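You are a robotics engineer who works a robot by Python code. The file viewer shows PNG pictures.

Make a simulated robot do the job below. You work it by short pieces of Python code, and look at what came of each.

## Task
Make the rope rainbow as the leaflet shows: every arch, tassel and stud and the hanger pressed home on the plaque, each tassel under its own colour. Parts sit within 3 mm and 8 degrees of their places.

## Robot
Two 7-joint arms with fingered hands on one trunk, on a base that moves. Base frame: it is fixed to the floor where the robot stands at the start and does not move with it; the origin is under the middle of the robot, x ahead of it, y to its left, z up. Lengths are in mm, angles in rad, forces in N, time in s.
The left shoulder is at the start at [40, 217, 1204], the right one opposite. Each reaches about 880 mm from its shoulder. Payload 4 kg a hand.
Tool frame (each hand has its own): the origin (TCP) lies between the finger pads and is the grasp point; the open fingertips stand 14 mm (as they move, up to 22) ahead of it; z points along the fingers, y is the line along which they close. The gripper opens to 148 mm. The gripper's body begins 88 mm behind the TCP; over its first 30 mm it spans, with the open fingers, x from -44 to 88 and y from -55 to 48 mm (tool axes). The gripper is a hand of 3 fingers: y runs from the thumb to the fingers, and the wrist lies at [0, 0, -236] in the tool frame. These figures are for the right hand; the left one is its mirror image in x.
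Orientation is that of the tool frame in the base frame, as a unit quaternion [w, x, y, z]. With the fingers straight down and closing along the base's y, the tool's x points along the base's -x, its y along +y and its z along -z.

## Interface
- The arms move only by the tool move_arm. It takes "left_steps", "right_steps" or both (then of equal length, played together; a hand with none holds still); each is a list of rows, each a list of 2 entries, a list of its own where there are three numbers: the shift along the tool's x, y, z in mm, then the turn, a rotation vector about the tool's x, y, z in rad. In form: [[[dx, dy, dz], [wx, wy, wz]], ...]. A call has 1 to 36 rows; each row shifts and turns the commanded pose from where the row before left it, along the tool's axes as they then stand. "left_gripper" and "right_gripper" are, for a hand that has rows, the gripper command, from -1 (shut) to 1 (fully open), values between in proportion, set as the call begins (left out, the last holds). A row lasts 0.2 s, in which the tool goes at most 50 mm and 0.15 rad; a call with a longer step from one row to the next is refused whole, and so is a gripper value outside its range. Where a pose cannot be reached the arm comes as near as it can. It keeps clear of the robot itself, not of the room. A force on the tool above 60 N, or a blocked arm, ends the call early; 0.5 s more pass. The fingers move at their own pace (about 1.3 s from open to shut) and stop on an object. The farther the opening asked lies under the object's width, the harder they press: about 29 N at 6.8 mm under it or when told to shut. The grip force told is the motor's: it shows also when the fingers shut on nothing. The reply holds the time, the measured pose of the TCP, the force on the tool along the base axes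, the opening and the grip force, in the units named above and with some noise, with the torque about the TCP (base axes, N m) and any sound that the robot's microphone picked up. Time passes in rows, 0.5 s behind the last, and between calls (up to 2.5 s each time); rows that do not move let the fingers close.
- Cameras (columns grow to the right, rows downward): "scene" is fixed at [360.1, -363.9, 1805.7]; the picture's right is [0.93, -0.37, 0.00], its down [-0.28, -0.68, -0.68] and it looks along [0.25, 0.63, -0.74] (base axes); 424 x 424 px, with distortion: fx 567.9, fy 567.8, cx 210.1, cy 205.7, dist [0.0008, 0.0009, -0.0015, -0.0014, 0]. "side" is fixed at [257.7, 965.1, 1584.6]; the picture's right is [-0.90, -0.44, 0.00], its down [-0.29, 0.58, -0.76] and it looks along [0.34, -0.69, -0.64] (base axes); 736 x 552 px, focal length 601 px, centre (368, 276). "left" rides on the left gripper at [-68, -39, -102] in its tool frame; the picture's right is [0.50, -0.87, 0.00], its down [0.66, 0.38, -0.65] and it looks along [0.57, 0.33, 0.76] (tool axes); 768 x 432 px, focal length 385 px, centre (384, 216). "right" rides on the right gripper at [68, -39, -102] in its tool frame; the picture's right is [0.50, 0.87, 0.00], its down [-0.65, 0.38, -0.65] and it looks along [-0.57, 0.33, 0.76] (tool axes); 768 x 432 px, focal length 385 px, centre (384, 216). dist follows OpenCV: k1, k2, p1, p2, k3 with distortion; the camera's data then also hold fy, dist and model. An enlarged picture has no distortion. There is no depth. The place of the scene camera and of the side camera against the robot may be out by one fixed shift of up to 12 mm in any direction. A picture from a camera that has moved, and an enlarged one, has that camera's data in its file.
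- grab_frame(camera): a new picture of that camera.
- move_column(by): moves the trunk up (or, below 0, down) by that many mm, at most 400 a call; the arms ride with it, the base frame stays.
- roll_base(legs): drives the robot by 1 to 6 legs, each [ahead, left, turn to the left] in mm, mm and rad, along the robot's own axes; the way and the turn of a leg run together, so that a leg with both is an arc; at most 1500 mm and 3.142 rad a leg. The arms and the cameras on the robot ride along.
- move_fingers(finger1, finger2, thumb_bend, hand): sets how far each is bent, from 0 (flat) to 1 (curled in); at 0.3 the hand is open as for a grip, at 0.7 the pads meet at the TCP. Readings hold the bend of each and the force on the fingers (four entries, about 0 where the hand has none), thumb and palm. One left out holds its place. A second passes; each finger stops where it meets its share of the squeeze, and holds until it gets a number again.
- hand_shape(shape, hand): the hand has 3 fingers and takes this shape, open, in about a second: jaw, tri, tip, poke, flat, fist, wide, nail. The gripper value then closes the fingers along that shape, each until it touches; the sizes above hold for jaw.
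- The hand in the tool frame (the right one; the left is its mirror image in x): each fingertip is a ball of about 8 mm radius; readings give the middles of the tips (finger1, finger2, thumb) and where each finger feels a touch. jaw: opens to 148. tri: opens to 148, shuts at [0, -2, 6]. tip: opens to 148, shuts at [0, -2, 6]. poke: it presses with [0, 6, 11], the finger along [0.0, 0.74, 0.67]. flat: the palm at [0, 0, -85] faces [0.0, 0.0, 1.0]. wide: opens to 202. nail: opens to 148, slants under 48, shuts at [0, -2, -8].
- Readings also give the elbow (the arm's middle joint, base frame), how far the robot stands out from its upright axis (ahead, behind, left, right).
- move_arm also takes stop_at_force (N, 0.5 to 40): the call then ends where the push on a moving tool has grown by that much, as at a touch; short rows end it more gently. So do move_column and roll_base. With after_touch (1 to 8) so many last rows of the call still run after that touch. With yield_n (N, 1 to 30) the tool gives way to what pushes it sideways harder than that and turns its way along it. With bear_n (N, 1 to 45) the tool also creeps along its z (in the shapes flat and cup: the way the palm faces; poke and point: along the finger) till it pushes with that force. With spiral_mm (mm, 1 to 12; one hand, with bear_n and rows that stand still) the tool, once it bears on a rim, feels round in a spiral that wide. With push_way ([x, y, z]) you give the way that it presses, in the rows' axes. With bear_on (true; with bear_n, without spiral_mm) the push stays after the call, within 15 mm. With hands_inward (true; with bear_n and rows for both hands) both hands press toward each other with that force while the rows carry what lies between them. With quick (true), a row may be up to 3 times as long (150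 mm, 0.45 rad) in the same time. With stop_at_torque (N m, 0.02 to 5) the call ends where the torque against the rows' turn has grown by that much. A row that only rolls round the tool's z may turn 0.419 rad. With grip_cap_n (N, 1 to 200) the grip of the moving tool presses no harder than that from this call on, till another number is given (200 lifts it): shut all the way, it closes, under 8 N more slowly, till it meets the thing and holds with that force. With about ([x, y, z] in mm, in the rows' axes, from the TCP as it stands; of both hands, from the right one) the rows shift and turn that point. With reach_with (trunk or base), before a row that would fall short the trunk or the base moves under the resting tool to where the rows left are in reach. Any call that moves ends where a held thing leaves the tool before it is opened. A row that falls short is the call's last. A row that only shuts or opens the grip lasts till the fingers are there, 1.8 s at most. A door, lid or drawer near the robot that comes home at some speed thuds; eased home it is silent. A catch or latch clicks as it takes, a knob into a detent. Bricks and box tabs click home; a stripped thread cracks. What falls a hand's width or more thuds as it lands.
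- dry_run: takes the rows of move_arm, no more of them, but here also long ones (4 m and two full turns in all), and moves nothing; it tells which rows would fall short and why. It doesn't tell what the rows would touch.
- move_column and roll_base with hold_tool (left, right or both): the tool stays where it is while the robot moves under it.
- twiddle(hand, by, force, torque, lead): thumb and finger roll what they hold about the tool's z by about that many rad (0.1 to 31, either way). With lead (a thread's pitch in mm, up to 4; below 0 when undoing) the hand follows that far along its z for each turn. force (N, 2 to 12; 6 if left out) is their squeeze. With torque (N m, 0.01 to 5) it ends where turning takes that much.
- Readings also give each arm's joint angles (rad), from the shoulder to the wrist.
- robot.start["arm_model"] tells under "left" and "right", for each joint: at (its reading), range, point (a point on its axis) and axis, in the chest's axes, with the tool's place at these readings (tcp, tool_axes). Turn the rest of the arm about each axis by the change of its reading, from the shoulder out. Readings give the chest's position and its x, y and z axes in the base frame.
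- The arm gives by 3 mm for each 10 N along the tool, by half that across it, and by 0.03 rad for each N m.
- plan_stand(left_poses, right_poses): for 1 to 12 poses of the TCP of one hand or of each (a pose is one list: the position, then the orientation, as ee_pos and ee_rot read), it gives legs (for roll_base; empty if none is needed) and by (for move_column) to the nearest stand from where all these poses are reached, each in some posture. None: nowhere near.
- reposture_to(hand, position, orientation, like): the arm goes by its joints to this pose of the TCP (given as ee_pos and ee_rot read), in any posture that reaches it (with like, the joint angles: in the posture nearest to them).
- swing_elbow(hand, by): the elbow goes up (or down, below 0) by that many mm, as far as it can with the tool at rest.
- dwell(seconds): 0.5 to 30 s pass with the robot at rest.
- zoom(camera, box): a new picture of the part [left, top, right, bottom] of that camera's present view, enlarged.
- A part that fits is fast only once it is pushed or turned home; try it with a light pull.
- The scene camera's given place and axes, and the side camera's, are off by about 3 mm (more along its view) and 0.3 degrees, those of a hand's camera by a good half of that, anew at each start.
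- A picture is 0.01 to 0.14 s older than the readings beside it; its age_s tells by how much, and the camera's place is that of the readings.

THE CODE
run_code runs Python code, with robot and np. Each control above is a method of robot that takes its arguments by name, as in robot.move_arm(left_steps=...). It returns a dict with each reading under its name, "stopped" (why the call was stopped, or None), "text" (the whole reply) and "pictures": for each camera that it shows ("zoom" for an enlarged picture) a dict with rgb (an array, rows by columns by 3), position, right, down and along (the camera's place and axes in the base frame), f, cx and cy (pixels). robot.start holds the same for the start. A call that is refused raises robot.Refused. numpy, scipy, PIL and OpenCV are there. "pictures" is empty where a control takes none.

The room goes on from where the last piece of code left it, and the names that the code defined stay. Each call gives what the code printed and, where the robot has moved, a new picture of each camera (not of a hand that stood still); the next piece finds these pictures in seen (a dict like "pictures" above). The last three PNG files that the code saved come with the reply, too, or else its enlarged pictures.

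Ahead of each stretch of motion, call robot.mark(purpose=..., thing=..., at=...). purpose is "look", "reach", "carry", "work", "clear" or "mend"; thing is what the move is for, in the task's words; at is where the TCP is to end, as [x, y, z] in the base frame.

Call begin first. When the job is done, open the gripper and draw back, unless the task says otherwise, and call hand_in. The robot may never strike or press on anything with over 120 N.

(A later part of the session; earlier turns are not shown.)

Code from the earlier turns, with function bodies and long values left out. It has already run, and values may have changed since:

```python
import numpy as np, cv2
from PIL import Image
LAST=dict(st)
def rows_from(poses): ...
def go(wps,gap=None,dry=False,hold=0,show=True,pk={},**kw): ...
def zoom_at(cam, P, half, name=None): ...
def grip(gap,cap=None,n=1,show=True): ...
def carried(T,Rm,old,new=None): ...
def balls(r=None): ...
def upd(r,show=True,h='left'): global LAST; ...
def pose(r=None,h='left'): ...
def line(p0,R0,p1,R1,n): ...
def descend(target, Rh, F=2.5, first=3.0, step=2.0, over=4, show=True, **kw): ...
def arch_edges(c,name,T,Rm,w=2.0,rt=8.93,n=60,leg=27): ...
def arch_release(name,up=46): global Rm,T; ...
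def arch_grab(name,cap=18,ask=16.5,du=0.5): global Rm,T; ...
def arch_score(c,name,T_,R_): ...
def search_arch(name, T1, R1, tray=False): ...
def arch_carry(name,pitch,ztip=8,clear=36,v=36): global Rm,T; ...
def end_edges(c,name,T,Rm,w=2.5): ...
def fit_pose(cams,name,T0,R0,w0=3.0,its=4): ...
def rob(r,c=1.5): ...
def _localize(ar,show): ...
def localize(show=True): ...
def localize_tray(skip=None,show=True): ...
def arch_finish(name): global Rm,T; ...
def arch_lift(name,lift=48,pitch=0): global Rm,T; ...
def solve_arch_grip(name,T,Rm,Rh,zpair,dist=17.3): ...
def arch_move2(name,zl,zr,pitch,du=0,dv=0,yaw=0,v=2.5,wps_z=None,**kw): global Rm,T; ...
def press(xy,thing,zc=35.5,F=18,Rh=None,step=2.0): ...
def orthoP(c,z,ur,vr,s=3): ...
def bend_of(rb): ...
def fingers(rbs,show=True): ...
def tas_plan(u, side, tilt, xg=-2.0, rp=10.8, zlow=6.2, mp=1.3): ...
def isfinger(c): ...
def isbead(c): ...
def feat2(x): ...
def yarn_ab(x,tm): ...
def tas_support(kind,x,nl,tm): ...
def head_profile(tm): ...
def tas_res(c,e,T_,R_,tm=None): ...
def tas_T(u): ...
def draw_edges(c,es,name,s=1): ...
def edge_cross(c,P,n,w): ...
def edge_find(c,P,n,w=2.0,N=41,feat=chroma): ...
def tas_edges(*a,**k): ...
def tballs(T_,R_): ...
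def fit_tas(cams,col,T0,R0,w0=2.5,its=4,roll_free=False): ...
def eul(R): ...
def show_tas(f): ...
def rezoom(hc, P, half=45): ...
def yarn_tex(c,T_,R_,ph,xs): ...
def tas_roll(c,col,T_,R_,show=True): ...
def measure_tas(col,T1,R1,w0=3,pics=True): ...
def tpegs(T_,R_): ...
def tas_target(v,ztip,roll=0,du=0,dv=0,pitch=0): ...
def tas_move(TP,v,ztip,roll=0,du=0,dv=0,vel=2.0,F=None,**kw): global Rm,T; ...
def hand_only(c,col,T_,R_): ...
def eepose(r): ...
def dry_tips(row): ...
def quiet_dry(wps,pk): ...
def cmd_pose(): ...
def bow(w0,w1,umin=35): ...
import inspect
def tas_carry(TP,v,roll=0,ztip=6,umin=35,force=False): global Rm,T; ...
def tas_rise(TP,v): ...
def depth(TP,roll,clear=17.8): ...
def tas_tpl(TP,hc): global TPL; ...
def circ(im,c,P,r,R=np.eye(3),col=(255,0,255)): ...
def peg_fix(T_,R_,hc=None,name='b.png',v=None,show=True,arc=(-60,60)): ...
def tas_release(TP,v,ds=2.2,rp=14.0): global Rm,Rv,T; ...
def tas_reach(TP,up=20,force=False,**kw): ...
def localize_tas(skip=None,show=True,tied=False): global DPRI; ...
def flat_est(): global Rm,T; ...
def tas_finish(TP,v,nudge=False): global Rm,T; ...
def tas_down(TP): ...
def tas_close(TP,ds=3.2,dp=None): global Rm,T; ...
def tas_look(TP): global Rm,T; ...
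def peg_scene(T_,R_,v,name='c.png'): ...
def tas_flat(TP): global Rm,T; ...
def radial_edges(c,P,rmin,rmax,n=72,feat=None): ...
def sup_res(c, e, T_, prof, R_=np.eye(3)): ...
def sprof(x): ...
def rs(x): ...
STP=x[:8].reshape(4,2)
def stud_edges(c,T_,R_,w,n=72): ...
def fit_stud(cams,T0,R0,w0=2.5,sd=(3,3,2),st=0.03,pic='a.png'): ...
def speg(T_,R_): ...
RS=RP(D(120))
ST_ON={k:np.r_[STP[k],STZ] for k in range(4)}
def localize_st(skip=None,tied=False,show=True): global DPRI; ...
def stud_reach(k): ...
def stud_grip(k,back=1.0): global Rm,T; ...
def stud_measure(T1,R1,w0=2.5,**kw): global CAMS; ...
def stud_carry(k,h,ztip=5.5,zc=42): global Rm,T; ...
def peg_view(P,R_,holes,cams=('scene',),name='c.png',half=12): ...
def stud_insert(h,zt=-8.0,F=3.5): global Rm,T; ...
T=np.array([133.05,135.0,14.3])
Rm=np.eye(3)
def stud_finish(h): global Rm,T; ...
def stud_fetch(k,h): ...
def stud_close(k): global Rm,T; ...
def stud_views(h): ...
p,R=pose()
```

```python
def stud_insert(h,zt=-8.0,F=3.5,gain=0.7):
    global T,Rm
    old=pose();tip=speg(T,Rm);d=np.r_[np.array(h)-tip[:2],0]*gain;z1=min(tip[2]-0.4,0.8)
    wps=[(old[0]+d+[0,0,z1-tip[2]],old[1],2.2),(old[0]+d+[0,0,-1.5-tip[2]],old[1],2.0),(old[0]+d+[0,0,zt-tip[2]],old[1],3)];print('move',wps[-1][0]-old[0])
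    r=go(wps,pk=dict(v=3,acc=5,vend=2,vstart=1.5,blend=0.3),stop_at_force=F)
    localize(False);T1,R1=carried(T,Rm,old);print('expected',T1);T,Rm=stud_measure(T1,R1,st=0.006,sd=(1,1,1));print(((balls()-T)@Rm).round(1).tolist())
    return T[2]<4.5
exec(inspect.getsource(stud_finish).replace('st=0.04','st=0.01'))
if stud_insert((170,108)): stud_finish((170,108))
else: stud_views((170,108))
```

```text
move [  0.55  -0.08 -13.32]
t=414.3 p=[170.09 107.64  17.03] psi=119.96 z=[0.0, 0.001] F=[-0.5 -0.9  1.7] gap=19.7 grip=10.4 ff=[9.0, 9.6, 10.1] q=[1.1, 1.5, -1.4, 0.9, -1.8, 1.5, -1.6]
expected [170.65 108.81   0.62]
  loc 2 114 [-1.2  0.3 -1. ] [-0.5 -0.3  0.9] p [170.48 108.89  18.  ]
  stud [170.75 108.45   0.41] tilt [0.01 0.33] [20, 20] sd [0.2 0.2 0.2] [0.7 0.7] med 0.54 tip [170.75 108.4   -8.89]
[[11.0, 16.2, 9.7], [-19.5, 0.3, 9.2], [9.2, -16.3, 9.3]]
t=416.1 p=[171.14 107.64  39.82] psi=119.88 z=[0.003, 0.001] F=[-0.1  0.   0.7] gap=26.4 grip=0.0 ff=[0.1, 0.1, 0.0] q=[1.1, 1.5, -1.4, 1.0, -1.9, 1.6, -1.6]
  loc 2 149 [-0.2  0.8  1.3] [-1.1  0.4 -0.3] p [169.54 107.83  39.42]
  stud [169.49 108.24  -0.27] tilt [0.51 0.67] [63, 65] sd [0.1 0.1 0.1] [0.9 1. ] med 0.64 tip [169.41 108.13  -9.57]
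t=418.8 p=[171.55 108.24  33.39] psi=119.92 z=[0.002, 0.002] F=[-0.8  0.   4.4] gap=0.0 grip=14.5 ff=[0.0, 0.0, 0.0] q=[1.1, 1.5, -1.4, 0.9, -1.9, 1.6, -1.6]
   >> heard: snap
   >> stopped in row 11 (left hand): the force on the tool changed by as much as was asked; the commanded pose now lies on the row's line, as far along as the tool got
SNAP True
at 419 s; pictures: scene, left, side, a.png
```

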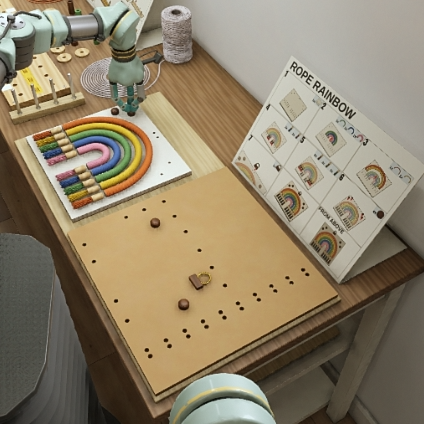

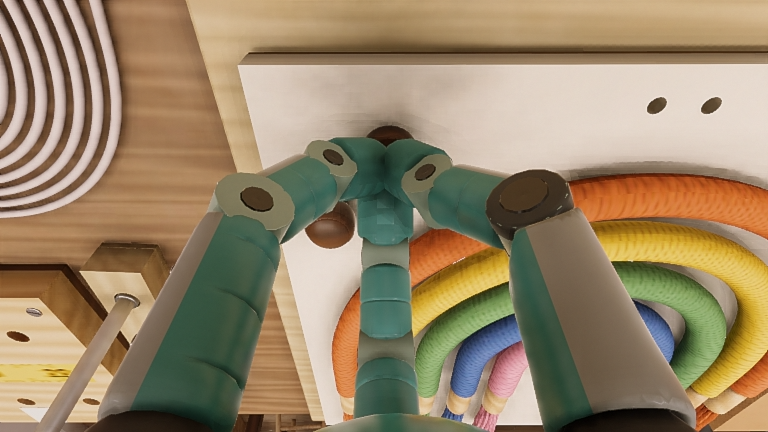

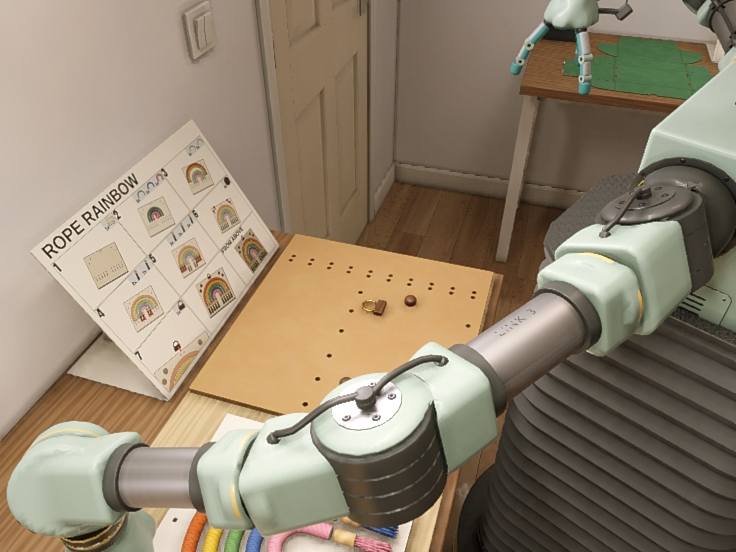

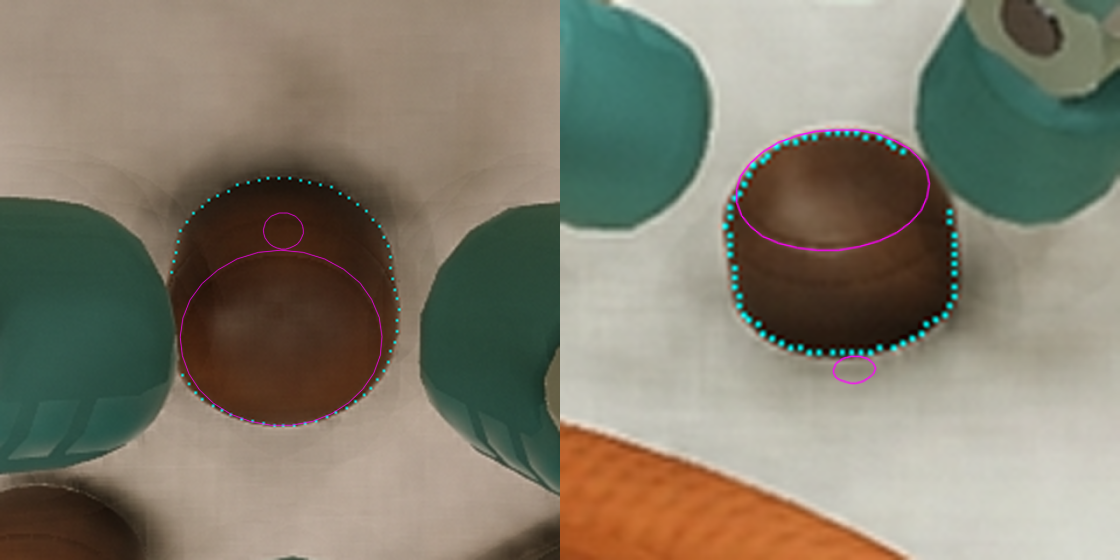

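```python
def stud_down(k,back=0.8):
    p,R=pose();tg=np.r_[STP[k]+p[:2]-balls()[:,:2].mean(0),15.7];tg[:2]=p[:2]+(tg[:2]-p[:2])*0.65
    mid=np.r_[tg[:2],p[2]-4];end=tg-[0,0,4.5]
    ps=[(p,R)]+line(p,R,mid,RS,max(1,int(np.ceil(np.linalg.norm(mid-p)/3.5))))+line(mid,RS,end,RS,int(np.ceil((mid[2]-end[2])/2.4)))+[(end+[0,0,back],RS)]
    r=upd(robot.move_arm(left_steps=rows_from(ps),stop_at_force=2.5,after_touch=1));localize_st(tied=True);print((balls()-ST_ON[k]).round(1).tolist())
    return 4.3<balls()[:,2].mean()<8.2
def stud_fetch(k,h):
    if stud_reach(k) and stud_down(k):
        stud_close(k)
        if LAST['left_finger_gap']>18.5 and min(LAST['left_finger forces'][:2])>4 and stud_carry(k,h): stud_views(h)
stud_fetch(1,(135,-134))
```

```text
t=422.1 p=[  53.15 -266.11   31.98] psi=119.88 z=[0.002, 0.002] F=[-0.3 -0.8  0. ] gap=25.1 grip=0.1 ff=[0.1, 0.1, 0.0] q=[1.1, 1.3, -1.4, 2.2, -2.4, 1.8, -0.3]
  loc {1: 36} [-0.3  1.2 -1.2] [-0.7 -0.2 -0.1] p [  53.   -265.8    33.74]
[[11.7, 18.5, 27.4], [-22.8, -1.1, 27.7], [13.0, -22.0, 27.6]]
  stud [  52.05 -265.59   -3.32] tilt [1.28 2.18] [39, 61] sd [0.2 0.2 0.2] [1.8 2. ] med 0.41 tip [  51.84 -265.94  -12.61]
t=424.9 p=[  54.4  -265.29   16.22] psi=119.99 z=[0.003, 0.002] F=[0.3 0.4 0.2] gap=25.7 grip=0.0 ff=[0.1, 0.0, 0.0] q=[1.1, 1.3, -1.4, 2.2, -2.4, 1.7, -0.2]
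   >> a touch in row 9; it went on from row 11
  loc {1: 25} [-0.5  1.5 -1.2] [-1.1 -0.4 -0.1] p [  53.9  -264.78   18.22]
[[14.6, 21.2, 11.3], [-21.9, -0.1, 12.2], [14.0, -20.9, 12.1]]
at 425 s; pictures: scene, left, side, a.png
```

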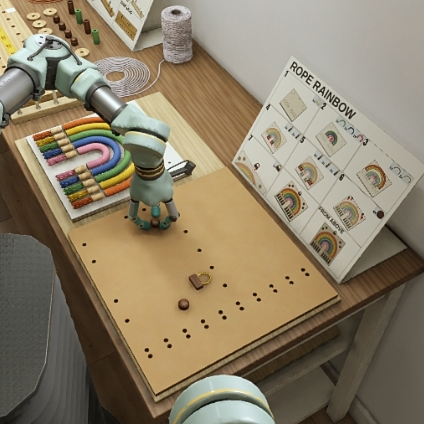

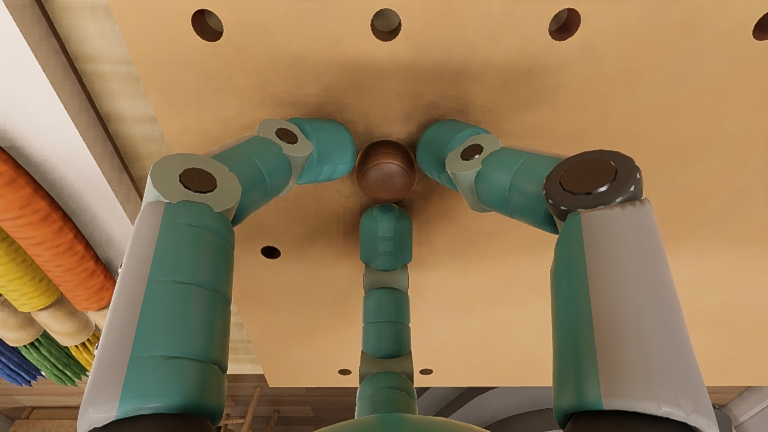

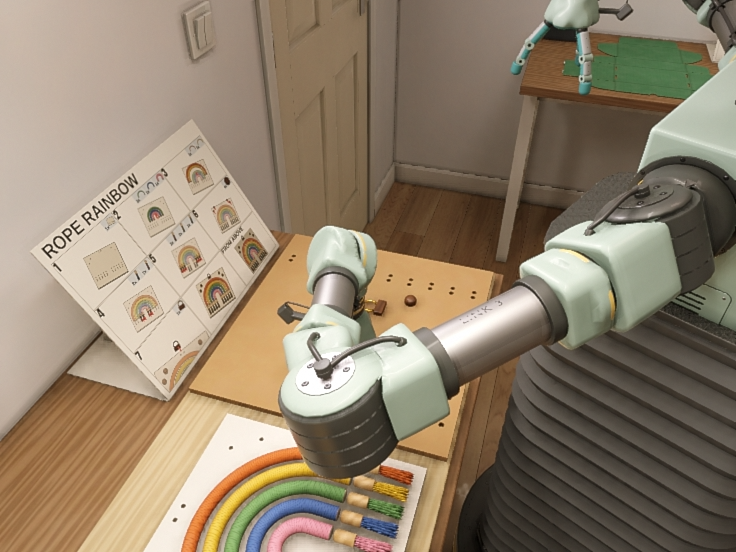

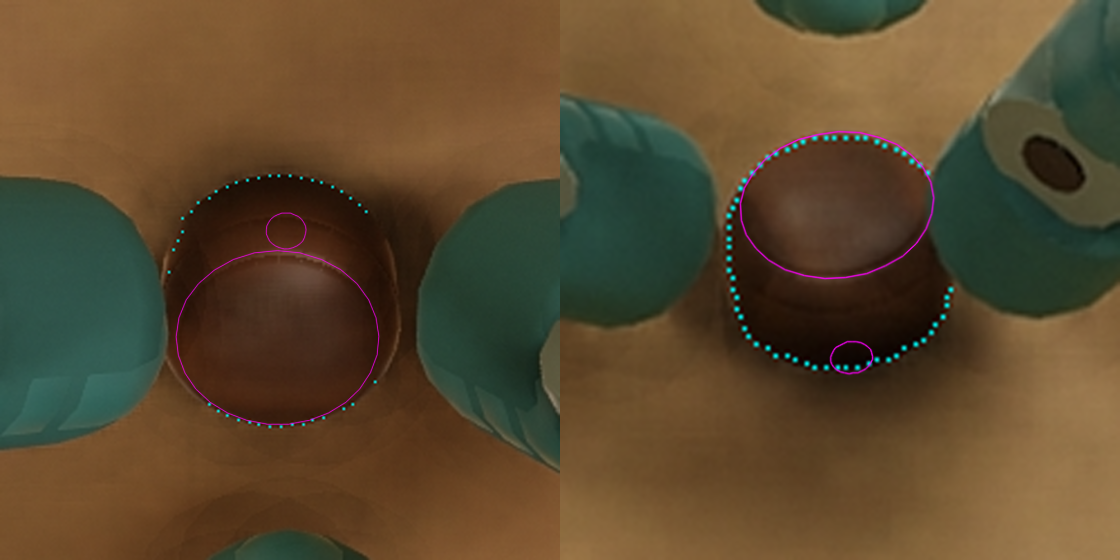

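```python
DPRI=np.array([-0.4,0.5,-0.2,-0.0005,-0.0003,0])
p,R=pose();go([(p+[-0.4,0,-1.6],R)],pk=dict(v=2,acc=5,vend=2,vstart=2))
stud_close(1)
if LAST['left_finger_gap']>18.5 and min(LAST['left_finger forces'][:2])>4 and stud_carry(1,(135,-134)): stud_views((135,-134))
```

```text
t=425.5 p=[  52.45 -265.29   15.06] psi=119.96 z=[0.003, 0.001] F=[ 0.2 -0.5  0.4] gap=25.7 grip=0.2 ff=[0.0, 0.0, 0.1] q=[1.1, 1.3, -1.4, 2.2, -2.4, 1.7, -0.2]
t=426.6 p=[  52.28 -265.67   14.77] psi=119.94 z=[0.003, 0.001] F=[0.2 0.1 0.5] gap=19.5 grip=11.0 ff=[9.3, 9.5, 9.3] q=[1.1, 1.3, -1.4, 2.2, -2.4, 1.7, -0.2]
[[-14.8, 7.9, 4.9], [14.4, 7.5, 5.3], [0.6, -16.1, 4.9]] [[-8.5, 5.9, 5.5], [10.5, 5.6, 4.9], [1.2, -11.1, 4.2]]
  loc {} [-0.4  0.5 -0.2] [-0.5 -0.3  0. ] p [  51.98 -265.23   15.29]
  stud [  51.29 -265.74   -3.21] tilt [-0.03  0.05] [12, 17] sd [0.3 0.4 0.3] [0.7 0.7] med 0.35 tip [  51.3  -265.75  -12.51]
[[11.2, 17.6, 10.2], [-18.8, -0.2, 9.7], [9.9, -16.6, 10.1]]
t=429.7 p=[ 135.8  -131.47   33.24] psi=119.90 z=[-0.0, 0.002] F=[ 0.   0.9 -0.4] gap=19.6 grip=10.6 ff=[9.2, 9.5, 9.1] q=[1.1, 1.4, -1.3, 1.8, -2.2, 1.6, -0.8]
expected [ 134.36 -132.62   14.23]
  loc 1 190 [0.5 0.2 0.8] [ 0.1  1.  -0.3] p [ 135.09 -132.11   32.73]
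  stud [ 135.03 -132.42   15.1 ] tilt [ 0.2  -0.05] [28, 25, 27] sd [0.1 0.1 0.1] [0.7 0.7] med 0.72 tip [ 135.   -132.42    5.8 ]
[[10.6, 17.4, 9.3], [-19.5, -0.3, 8.8], [9.2, -16.8, 9.2]]
scene px per mm U,V,z [[22.6, -9.0], [-11.6, -15.3], [-1.5, -18.1]]
side px per mm U,V,z [[-23.0, -6.5], [-11.0, 20.5], [-2.9, -14.9]]
at 430 s; pictures: scene, left, side, a.png, c.png, b.png
```

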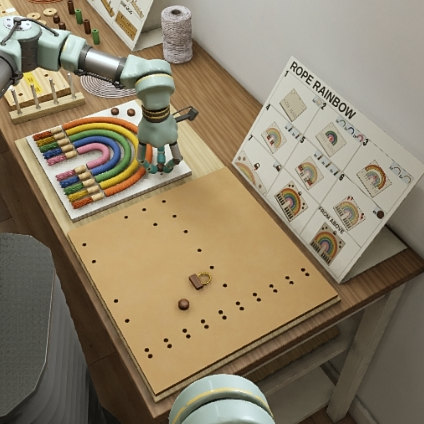

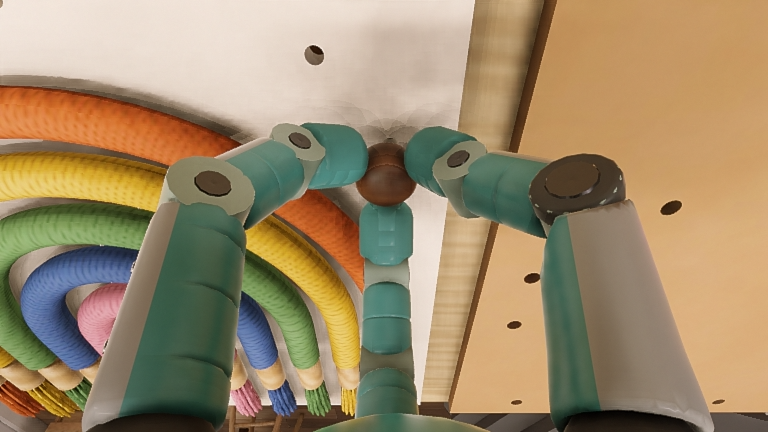

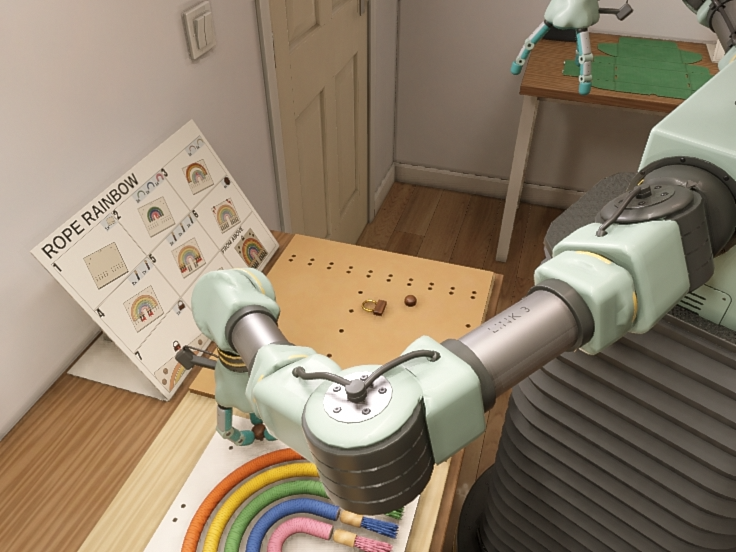

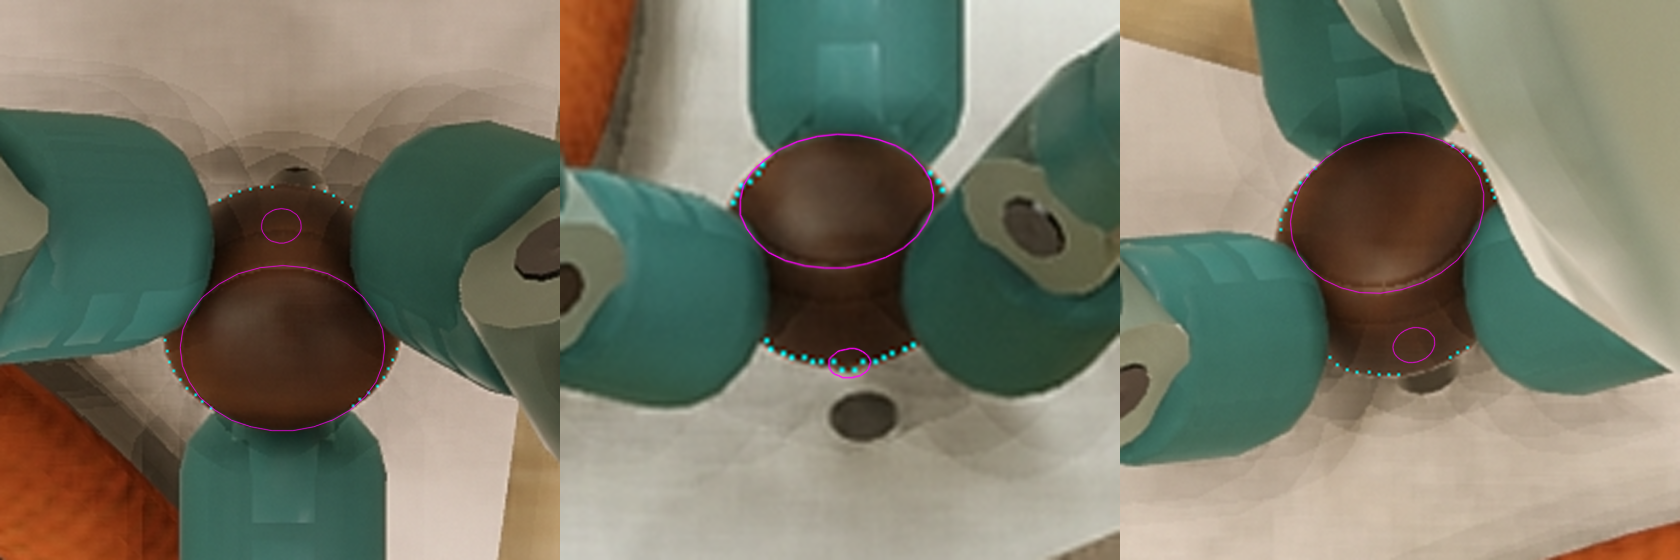

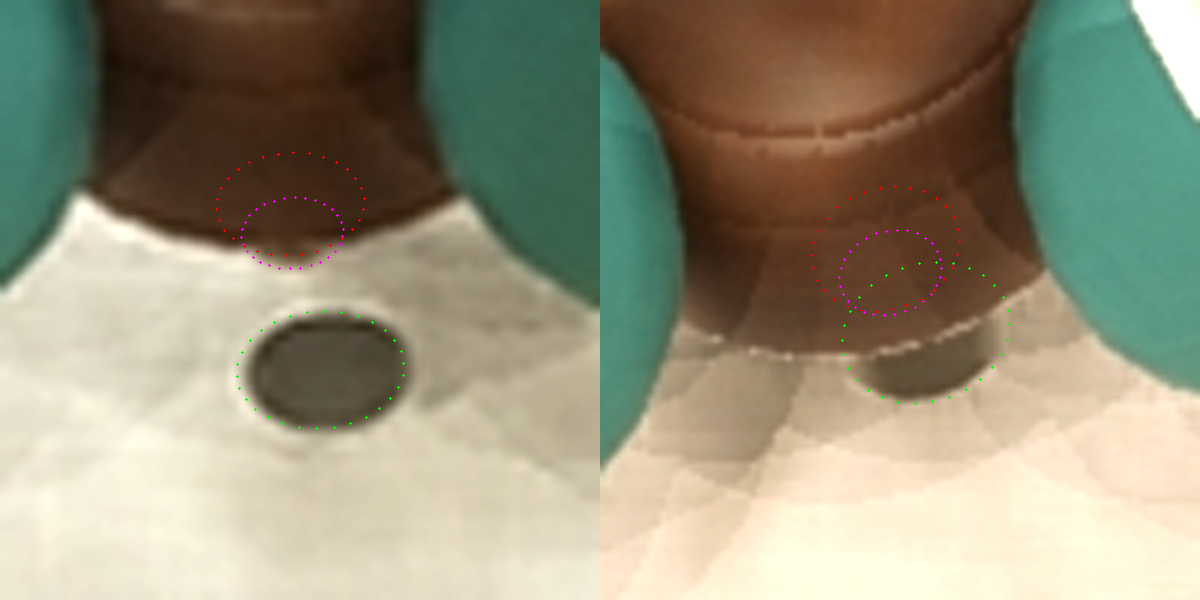

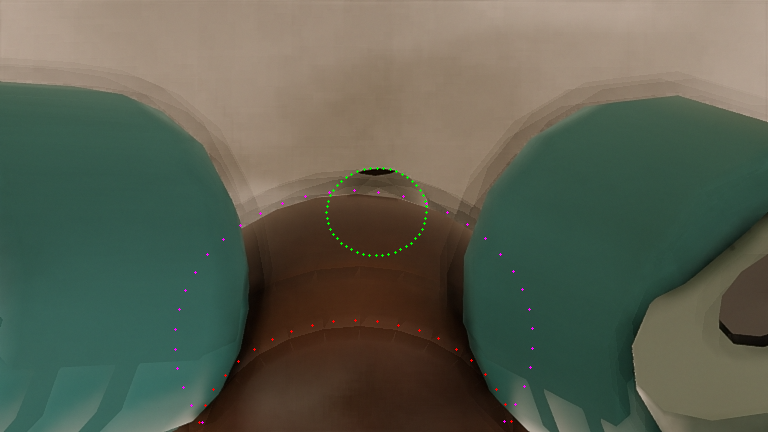

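```python
if stud_insert((135,-134),gain=0.8): stud_finish((135,-134))
else: stud_views((135,-134))
```

```text
move [ -0.    -1.27 -13.8 ]
t=431.3 p=[ 136.33 -135.47   19.49] psi=119.97 z=[0.0, -0.0] F=[ 0.1  1.2 -0.5] gap=19.6 grip=11.6 ff=[9.8, 9.5, 8.9] q=[1.1, 1.4, -1.3, 1.8, -2.2, 1.6, -0.7]
expected [ 135.23 -134.73    1.52]
  loc 1 128 [-1.1  0.6  0.9] [ 0.2 -0.2 -0.2] p [ 135.27 -134.39   19.18]
  stud [ 134.9  -134.76    0.99] tilt [0.2  0.01] [27, 24, 29] sd [0.1 0.1 0.1] [0.7 0.7] med 0.6 tip [ 134.87 -134.76   -8.31]
[[10.9, 17.5, 9.8], [-19.2, -0.3, 9.3], [9.5, -16.7, 9.8]]
t=433.3 p=[ 136.59 -132.72   38.66] psi=119.94 z=[0.002, 0.001] F=[ 0.5 -0.2 -0.1] gap=25.3 grip=0.1 ff=[0.0, 0.0, 0.1] q=[1.1, 1.4, -1.3, 1.8, -2.2, 1.6, -0.8]
  loc 1 188 [0.7 0.6 0.8] [-0.3  0.2  0.4] p [ 135.55 -133.44   38.48]
  stud [ 134.65 -134.64   -0.24] tilt [0.43 0.21] [66, 66, 59] sd [0.1 0.1 0.1] [0.9 0.9] med 0.6 tip [ 134.58 -134.67   -9.54]
t=435.9 p=[ 136.15 -132.92   31.43] psi=120.05 z=[0.001, 0.003] F=[-1.7  1.4  4.4] gap=0.0 grip=14.4 ff=[0.0, 0.0, 0.0] q=[1.1, 1.4, -1.3, 1.8, -2.2, 1.6, -0.8]
   >> heard: snap
   >> stopped in row 11 (left hand): the force on the tool changed by as much as was asked; the commanded pose now lies on the row's line, as far along as the tool got
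SNAP True
at 436 s; pictures: scene, left, side, a.png
```

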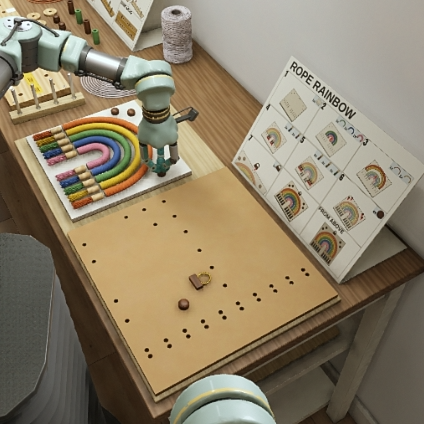

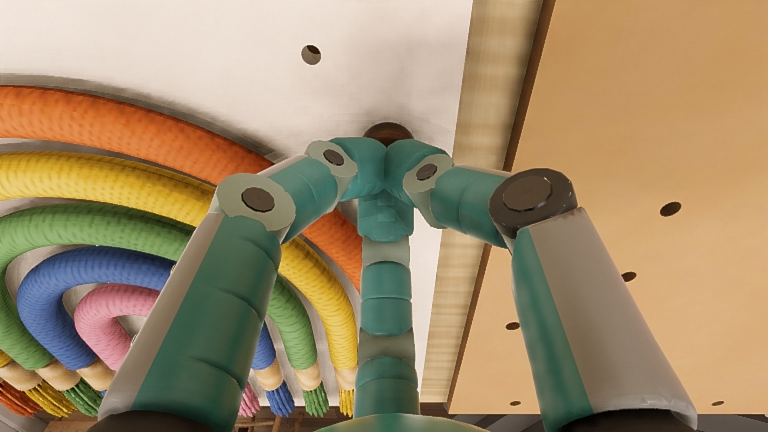

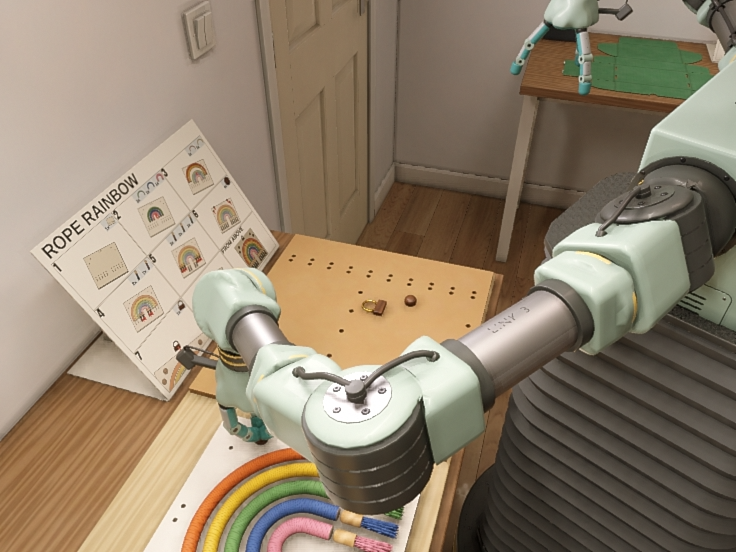

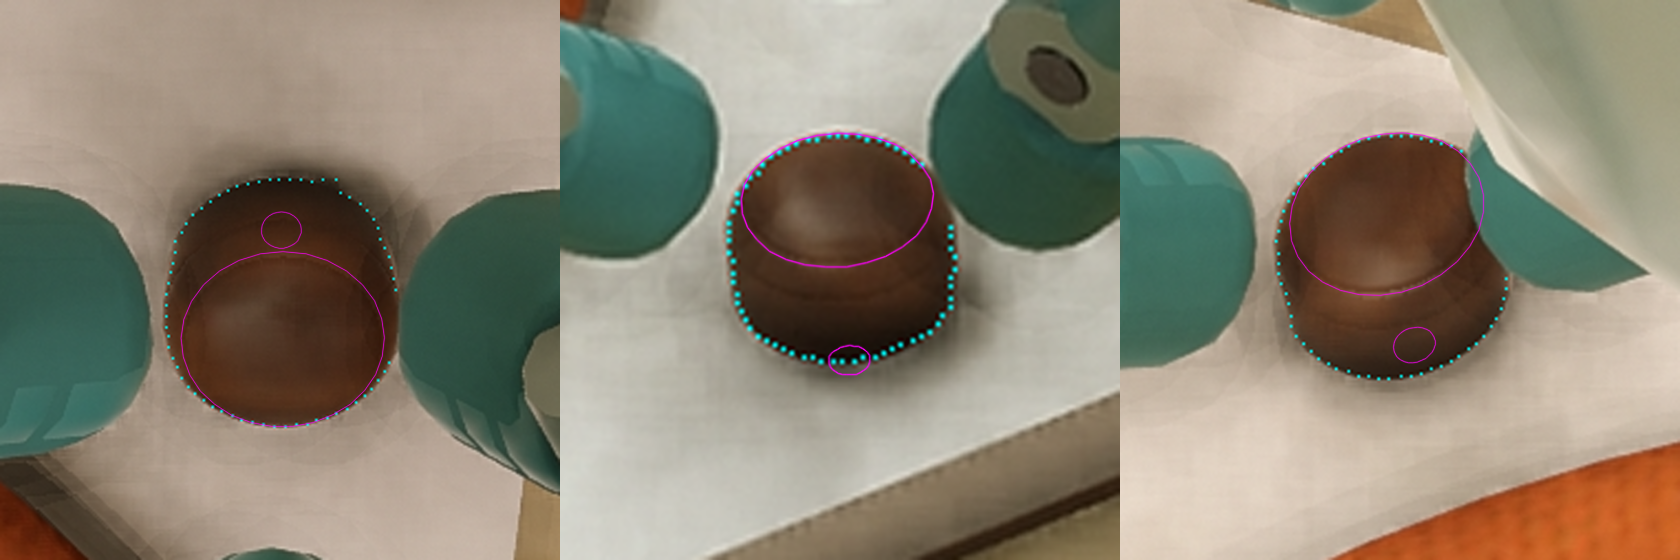

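```python
def stud_down(k):
    p,R=pose();tg=np.r_[STP[k]+p[:2]-balls()[:,:2].mean(0),15.7];tg[:2]=p[:2]+(tg[:2]-p[:2])*0.65
    r=descend(tg,RS,F=2.5,first=4,step=2.2,over=4.5);localize_st(tied=True);print((balls()-ST_ON[k]).round(1).tolist())
    return bool(r['stopped']) and 4.3<balls()[:,2].mean()<8.8
stud_fetch(3,(170,-108))
```

```text
t=439.9 p=[   5.97 -480.67   31.79] psi=119.89 z=[0.002, 0.004] F=[-0.7 -0.6  0.7] gap=24.6 grip=0.1 ff=[0.0, 0.0, 0.1] q=[1.2, 0.6, -1.4, 2.1, -2.6, 2.1, 0.1]
  loc {3: 47} [-0.3  1.4 -1.1] [-1.  -0.2 -0. ] p [   5.51 -480.35   33.64]
[[12.2, 20.7, 27.6], [-23.4, 0.5, 28.0], [12.4, -19.7, 27.7]]
  stud [   5.02 -481.35   -3.39] tilt [1.   1.03] [63, 49] sd [0.2 0.2 0.2] [1.8 2.2] med 0.35 tip [   4.86 -481.52  -12.69]
t=442.5 p=[   5.48 -479.45   15.71] psi=119.98 z=[0.003, 0.002] F=[-0.2 -0.8  1.4] gap=25.4 grip=0.1 ff=[0.0, 0.3, 0.0] q=[1.1, 0.6, -1.4, 2.1, -2.6, 2.0, 0.1]
   >> stopped in row 11 (left hand): the force on the tool changed by as much as was asked; the commanded pose now lies on the row's line, as far along as the tool got
  loc {3: 38} [ 0.2  1.  -1.2] [-0.6  0.3  0. ] p [   5.44 -479.67   17.37]
[[12.1, 21.4, 11.3], [-23.1, 1.7, 12.2], [12.4, -19.0, 11.5]]
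t=443.3 p=[   5.51 -479.31   15.6 ] psi=119.96 z=[0.003, 0.002] F=[-0.1 -0.1  1.1] gap=18.7 grip=11.6 ff=[5.3, 5.7, 5.6] q=[1.1, 0.6, -1.4, 2.1, -2.6, 2.0, 0.1]
[[-14.4, 7.8, 5.4], [14.4, 7.7, 6.0], [0.4, -15.7, 6.3]] [[-8.7, 5.4, 6.1], [9.8, 4.4, 6.0], [0.7, -11.1, 6.6]]
  loc {} [-0.3  1.4 -1.1] [-1.  -0.2 -0. ] p [   5.05 -478.98   17.45]
  stud [   3.48 -479.16   -3.21] tilt [ 0.06 -0.05] [29, 18] sd [0.2 0.2 0.2] [0.7 0.7] med 0.32 tip [   3.47 -479.15  -12.51]
[[11.8, 17.0, 11.8], [-18.0, -0.3, 11.1], [10.7, -16.4, 10.9]]
t=448.2 p=[ 171.71 -104.78   34.97] psi=120.10 z=[0.002, 0.001] F=[-0.  -0.3  0. ] gap=19.0 grip=11.4 ff=[9.1, 9.1, 9.2] q=[1.1, 1.4, -1.3, 1.6, -2.1, 1.6, -0.9]
expected [ 169.73 -104.9    14.73]
  loc 2 172 [ 0.1  0.3 -0.1] [-1.8 -1.5  1.6] p [ 171.33 -104.67   35.35]
  stud [ 171.48 -104.81   17.62] tilt [0.21 0.11] [27, 22, 27] sd [0.1 0.1 0.1] [0.7 0.7] med 0.73 tip [ 171.45 -104.83    8.32]
[[10.1, 16.9, 8.9], [-19.5, -0.8, 8.8], [9.7, -16.1, 9.2]]
scene px per mm U,V,z [[22.5, -8.8], [-11.9, -15.0], [-1.3, -18.6]]
side px per mm U,V,z [[-23.0, -6.7], [-12.1, 21.0], [-3.9, -14.9]]
at 448 s; pictures: scene, left, side, a.png, c.png, b.png
```

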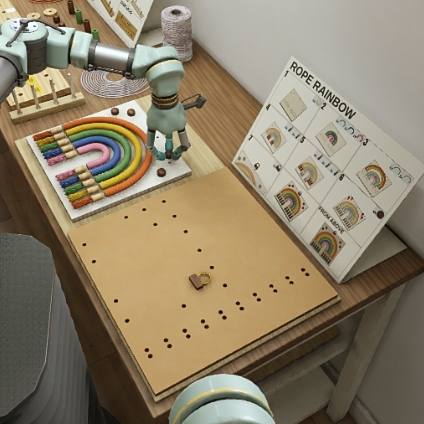

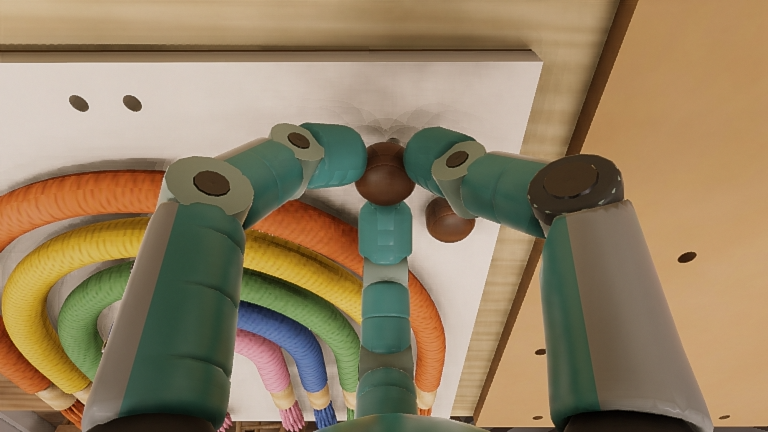

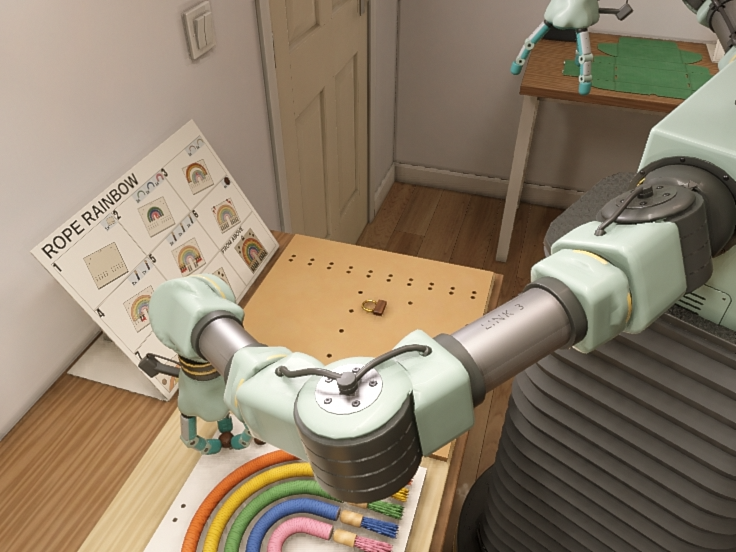

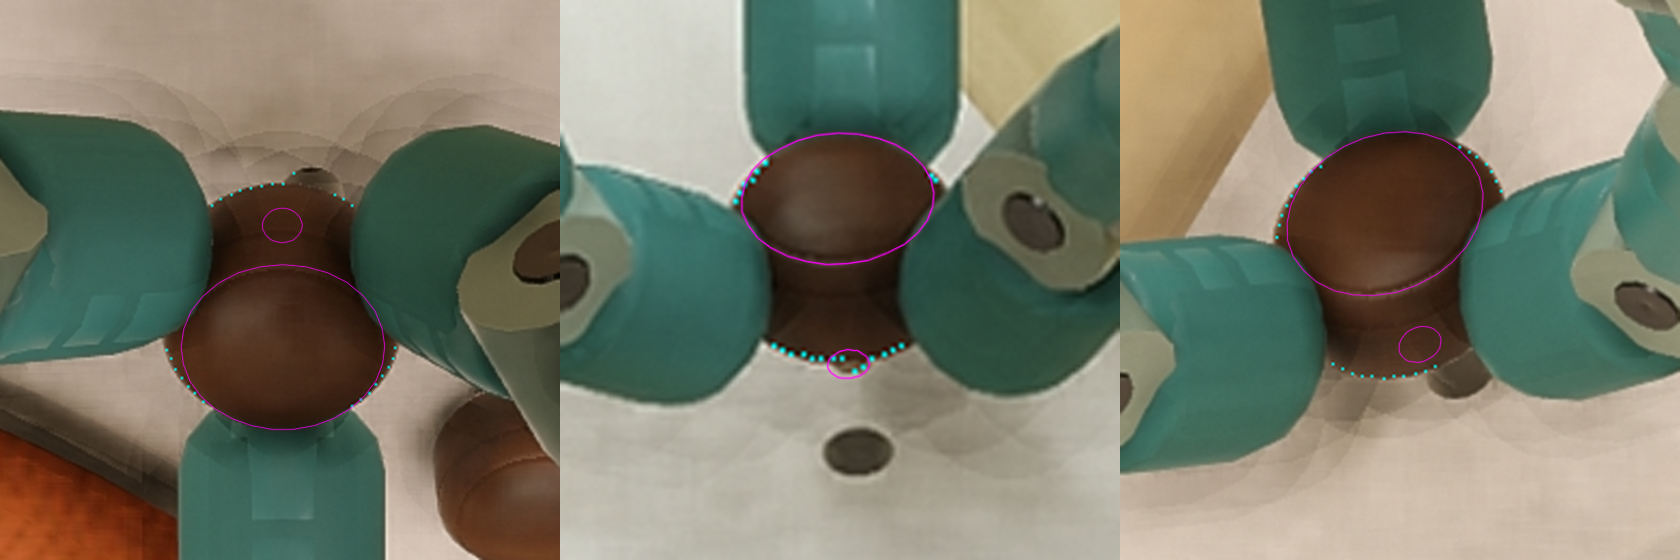

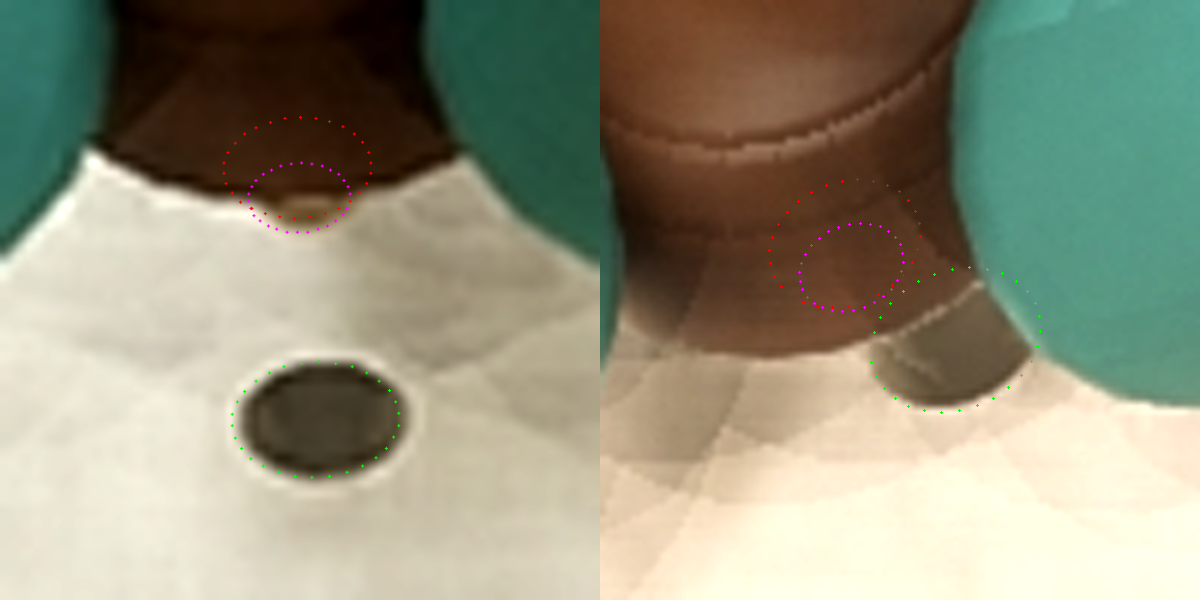

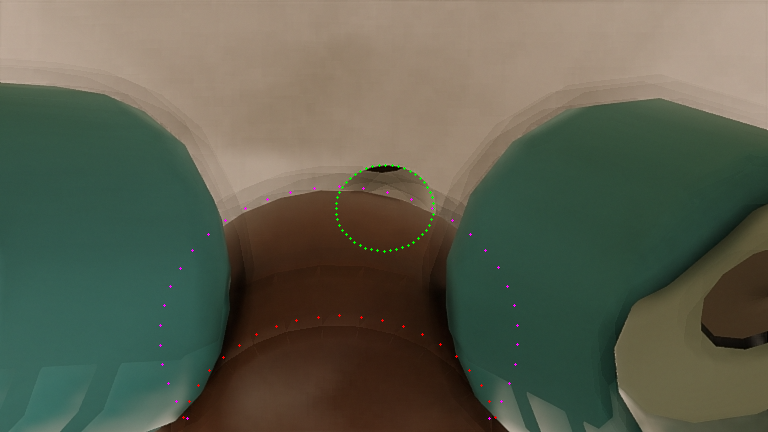

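```python
if stud_insert((170,-108),gain=0.82): stud_finish((170,-108))
else: stud_views((170,-108))
```

```text
move [ -1.19  -2.6  -16.32]
t=450.3 p=[ 169.65 -109.4    26.97] psi=119.86 z=[0.001, -0.0] F=[ 0.  -0.4  1.8] gap=18.9 grip=11.4 ff=[9.2, 9.6, 9.8] q=[1.1, 1.4, -1.3, 1.6, -2.1, 1.6, -0.9]
   >> stopped in row 8 (left hand): the force on the tool changed by as much as was asked; the commanded pose now lies on the row's line, as far along as the tool got
expected [ 169.53 -110.12    9.1 ]
  loc 2 163 [0.5 0.1 0.3] [-0.3  0.5 -0.5] p [ 169.37 -109.97   26.87]
  stud [ 169.21 -109.9     8.75] tilt [0.25 0.33] [22, 22, 23] sd [0.1 0.1 0.1] [0.7 0.7] med 0.63 tip [ 169.17 -109.95   -0.55]
[[10.4, 16.7, 9.4], [-19.8, -0.7, 8.8], [10.0, -16.4, 9.6]]
scene px per mm U,V,z [[22.4, -8.8], [-11.8, -15.1], [-1.3, -18.4]]
side px per mm U,V,z [[-22.8, -6.6], [-11.9, 20.8], [-3.7, -14.7]]
at 450 s; pictures: scene, left, side, a.png, c.png, b.png
```

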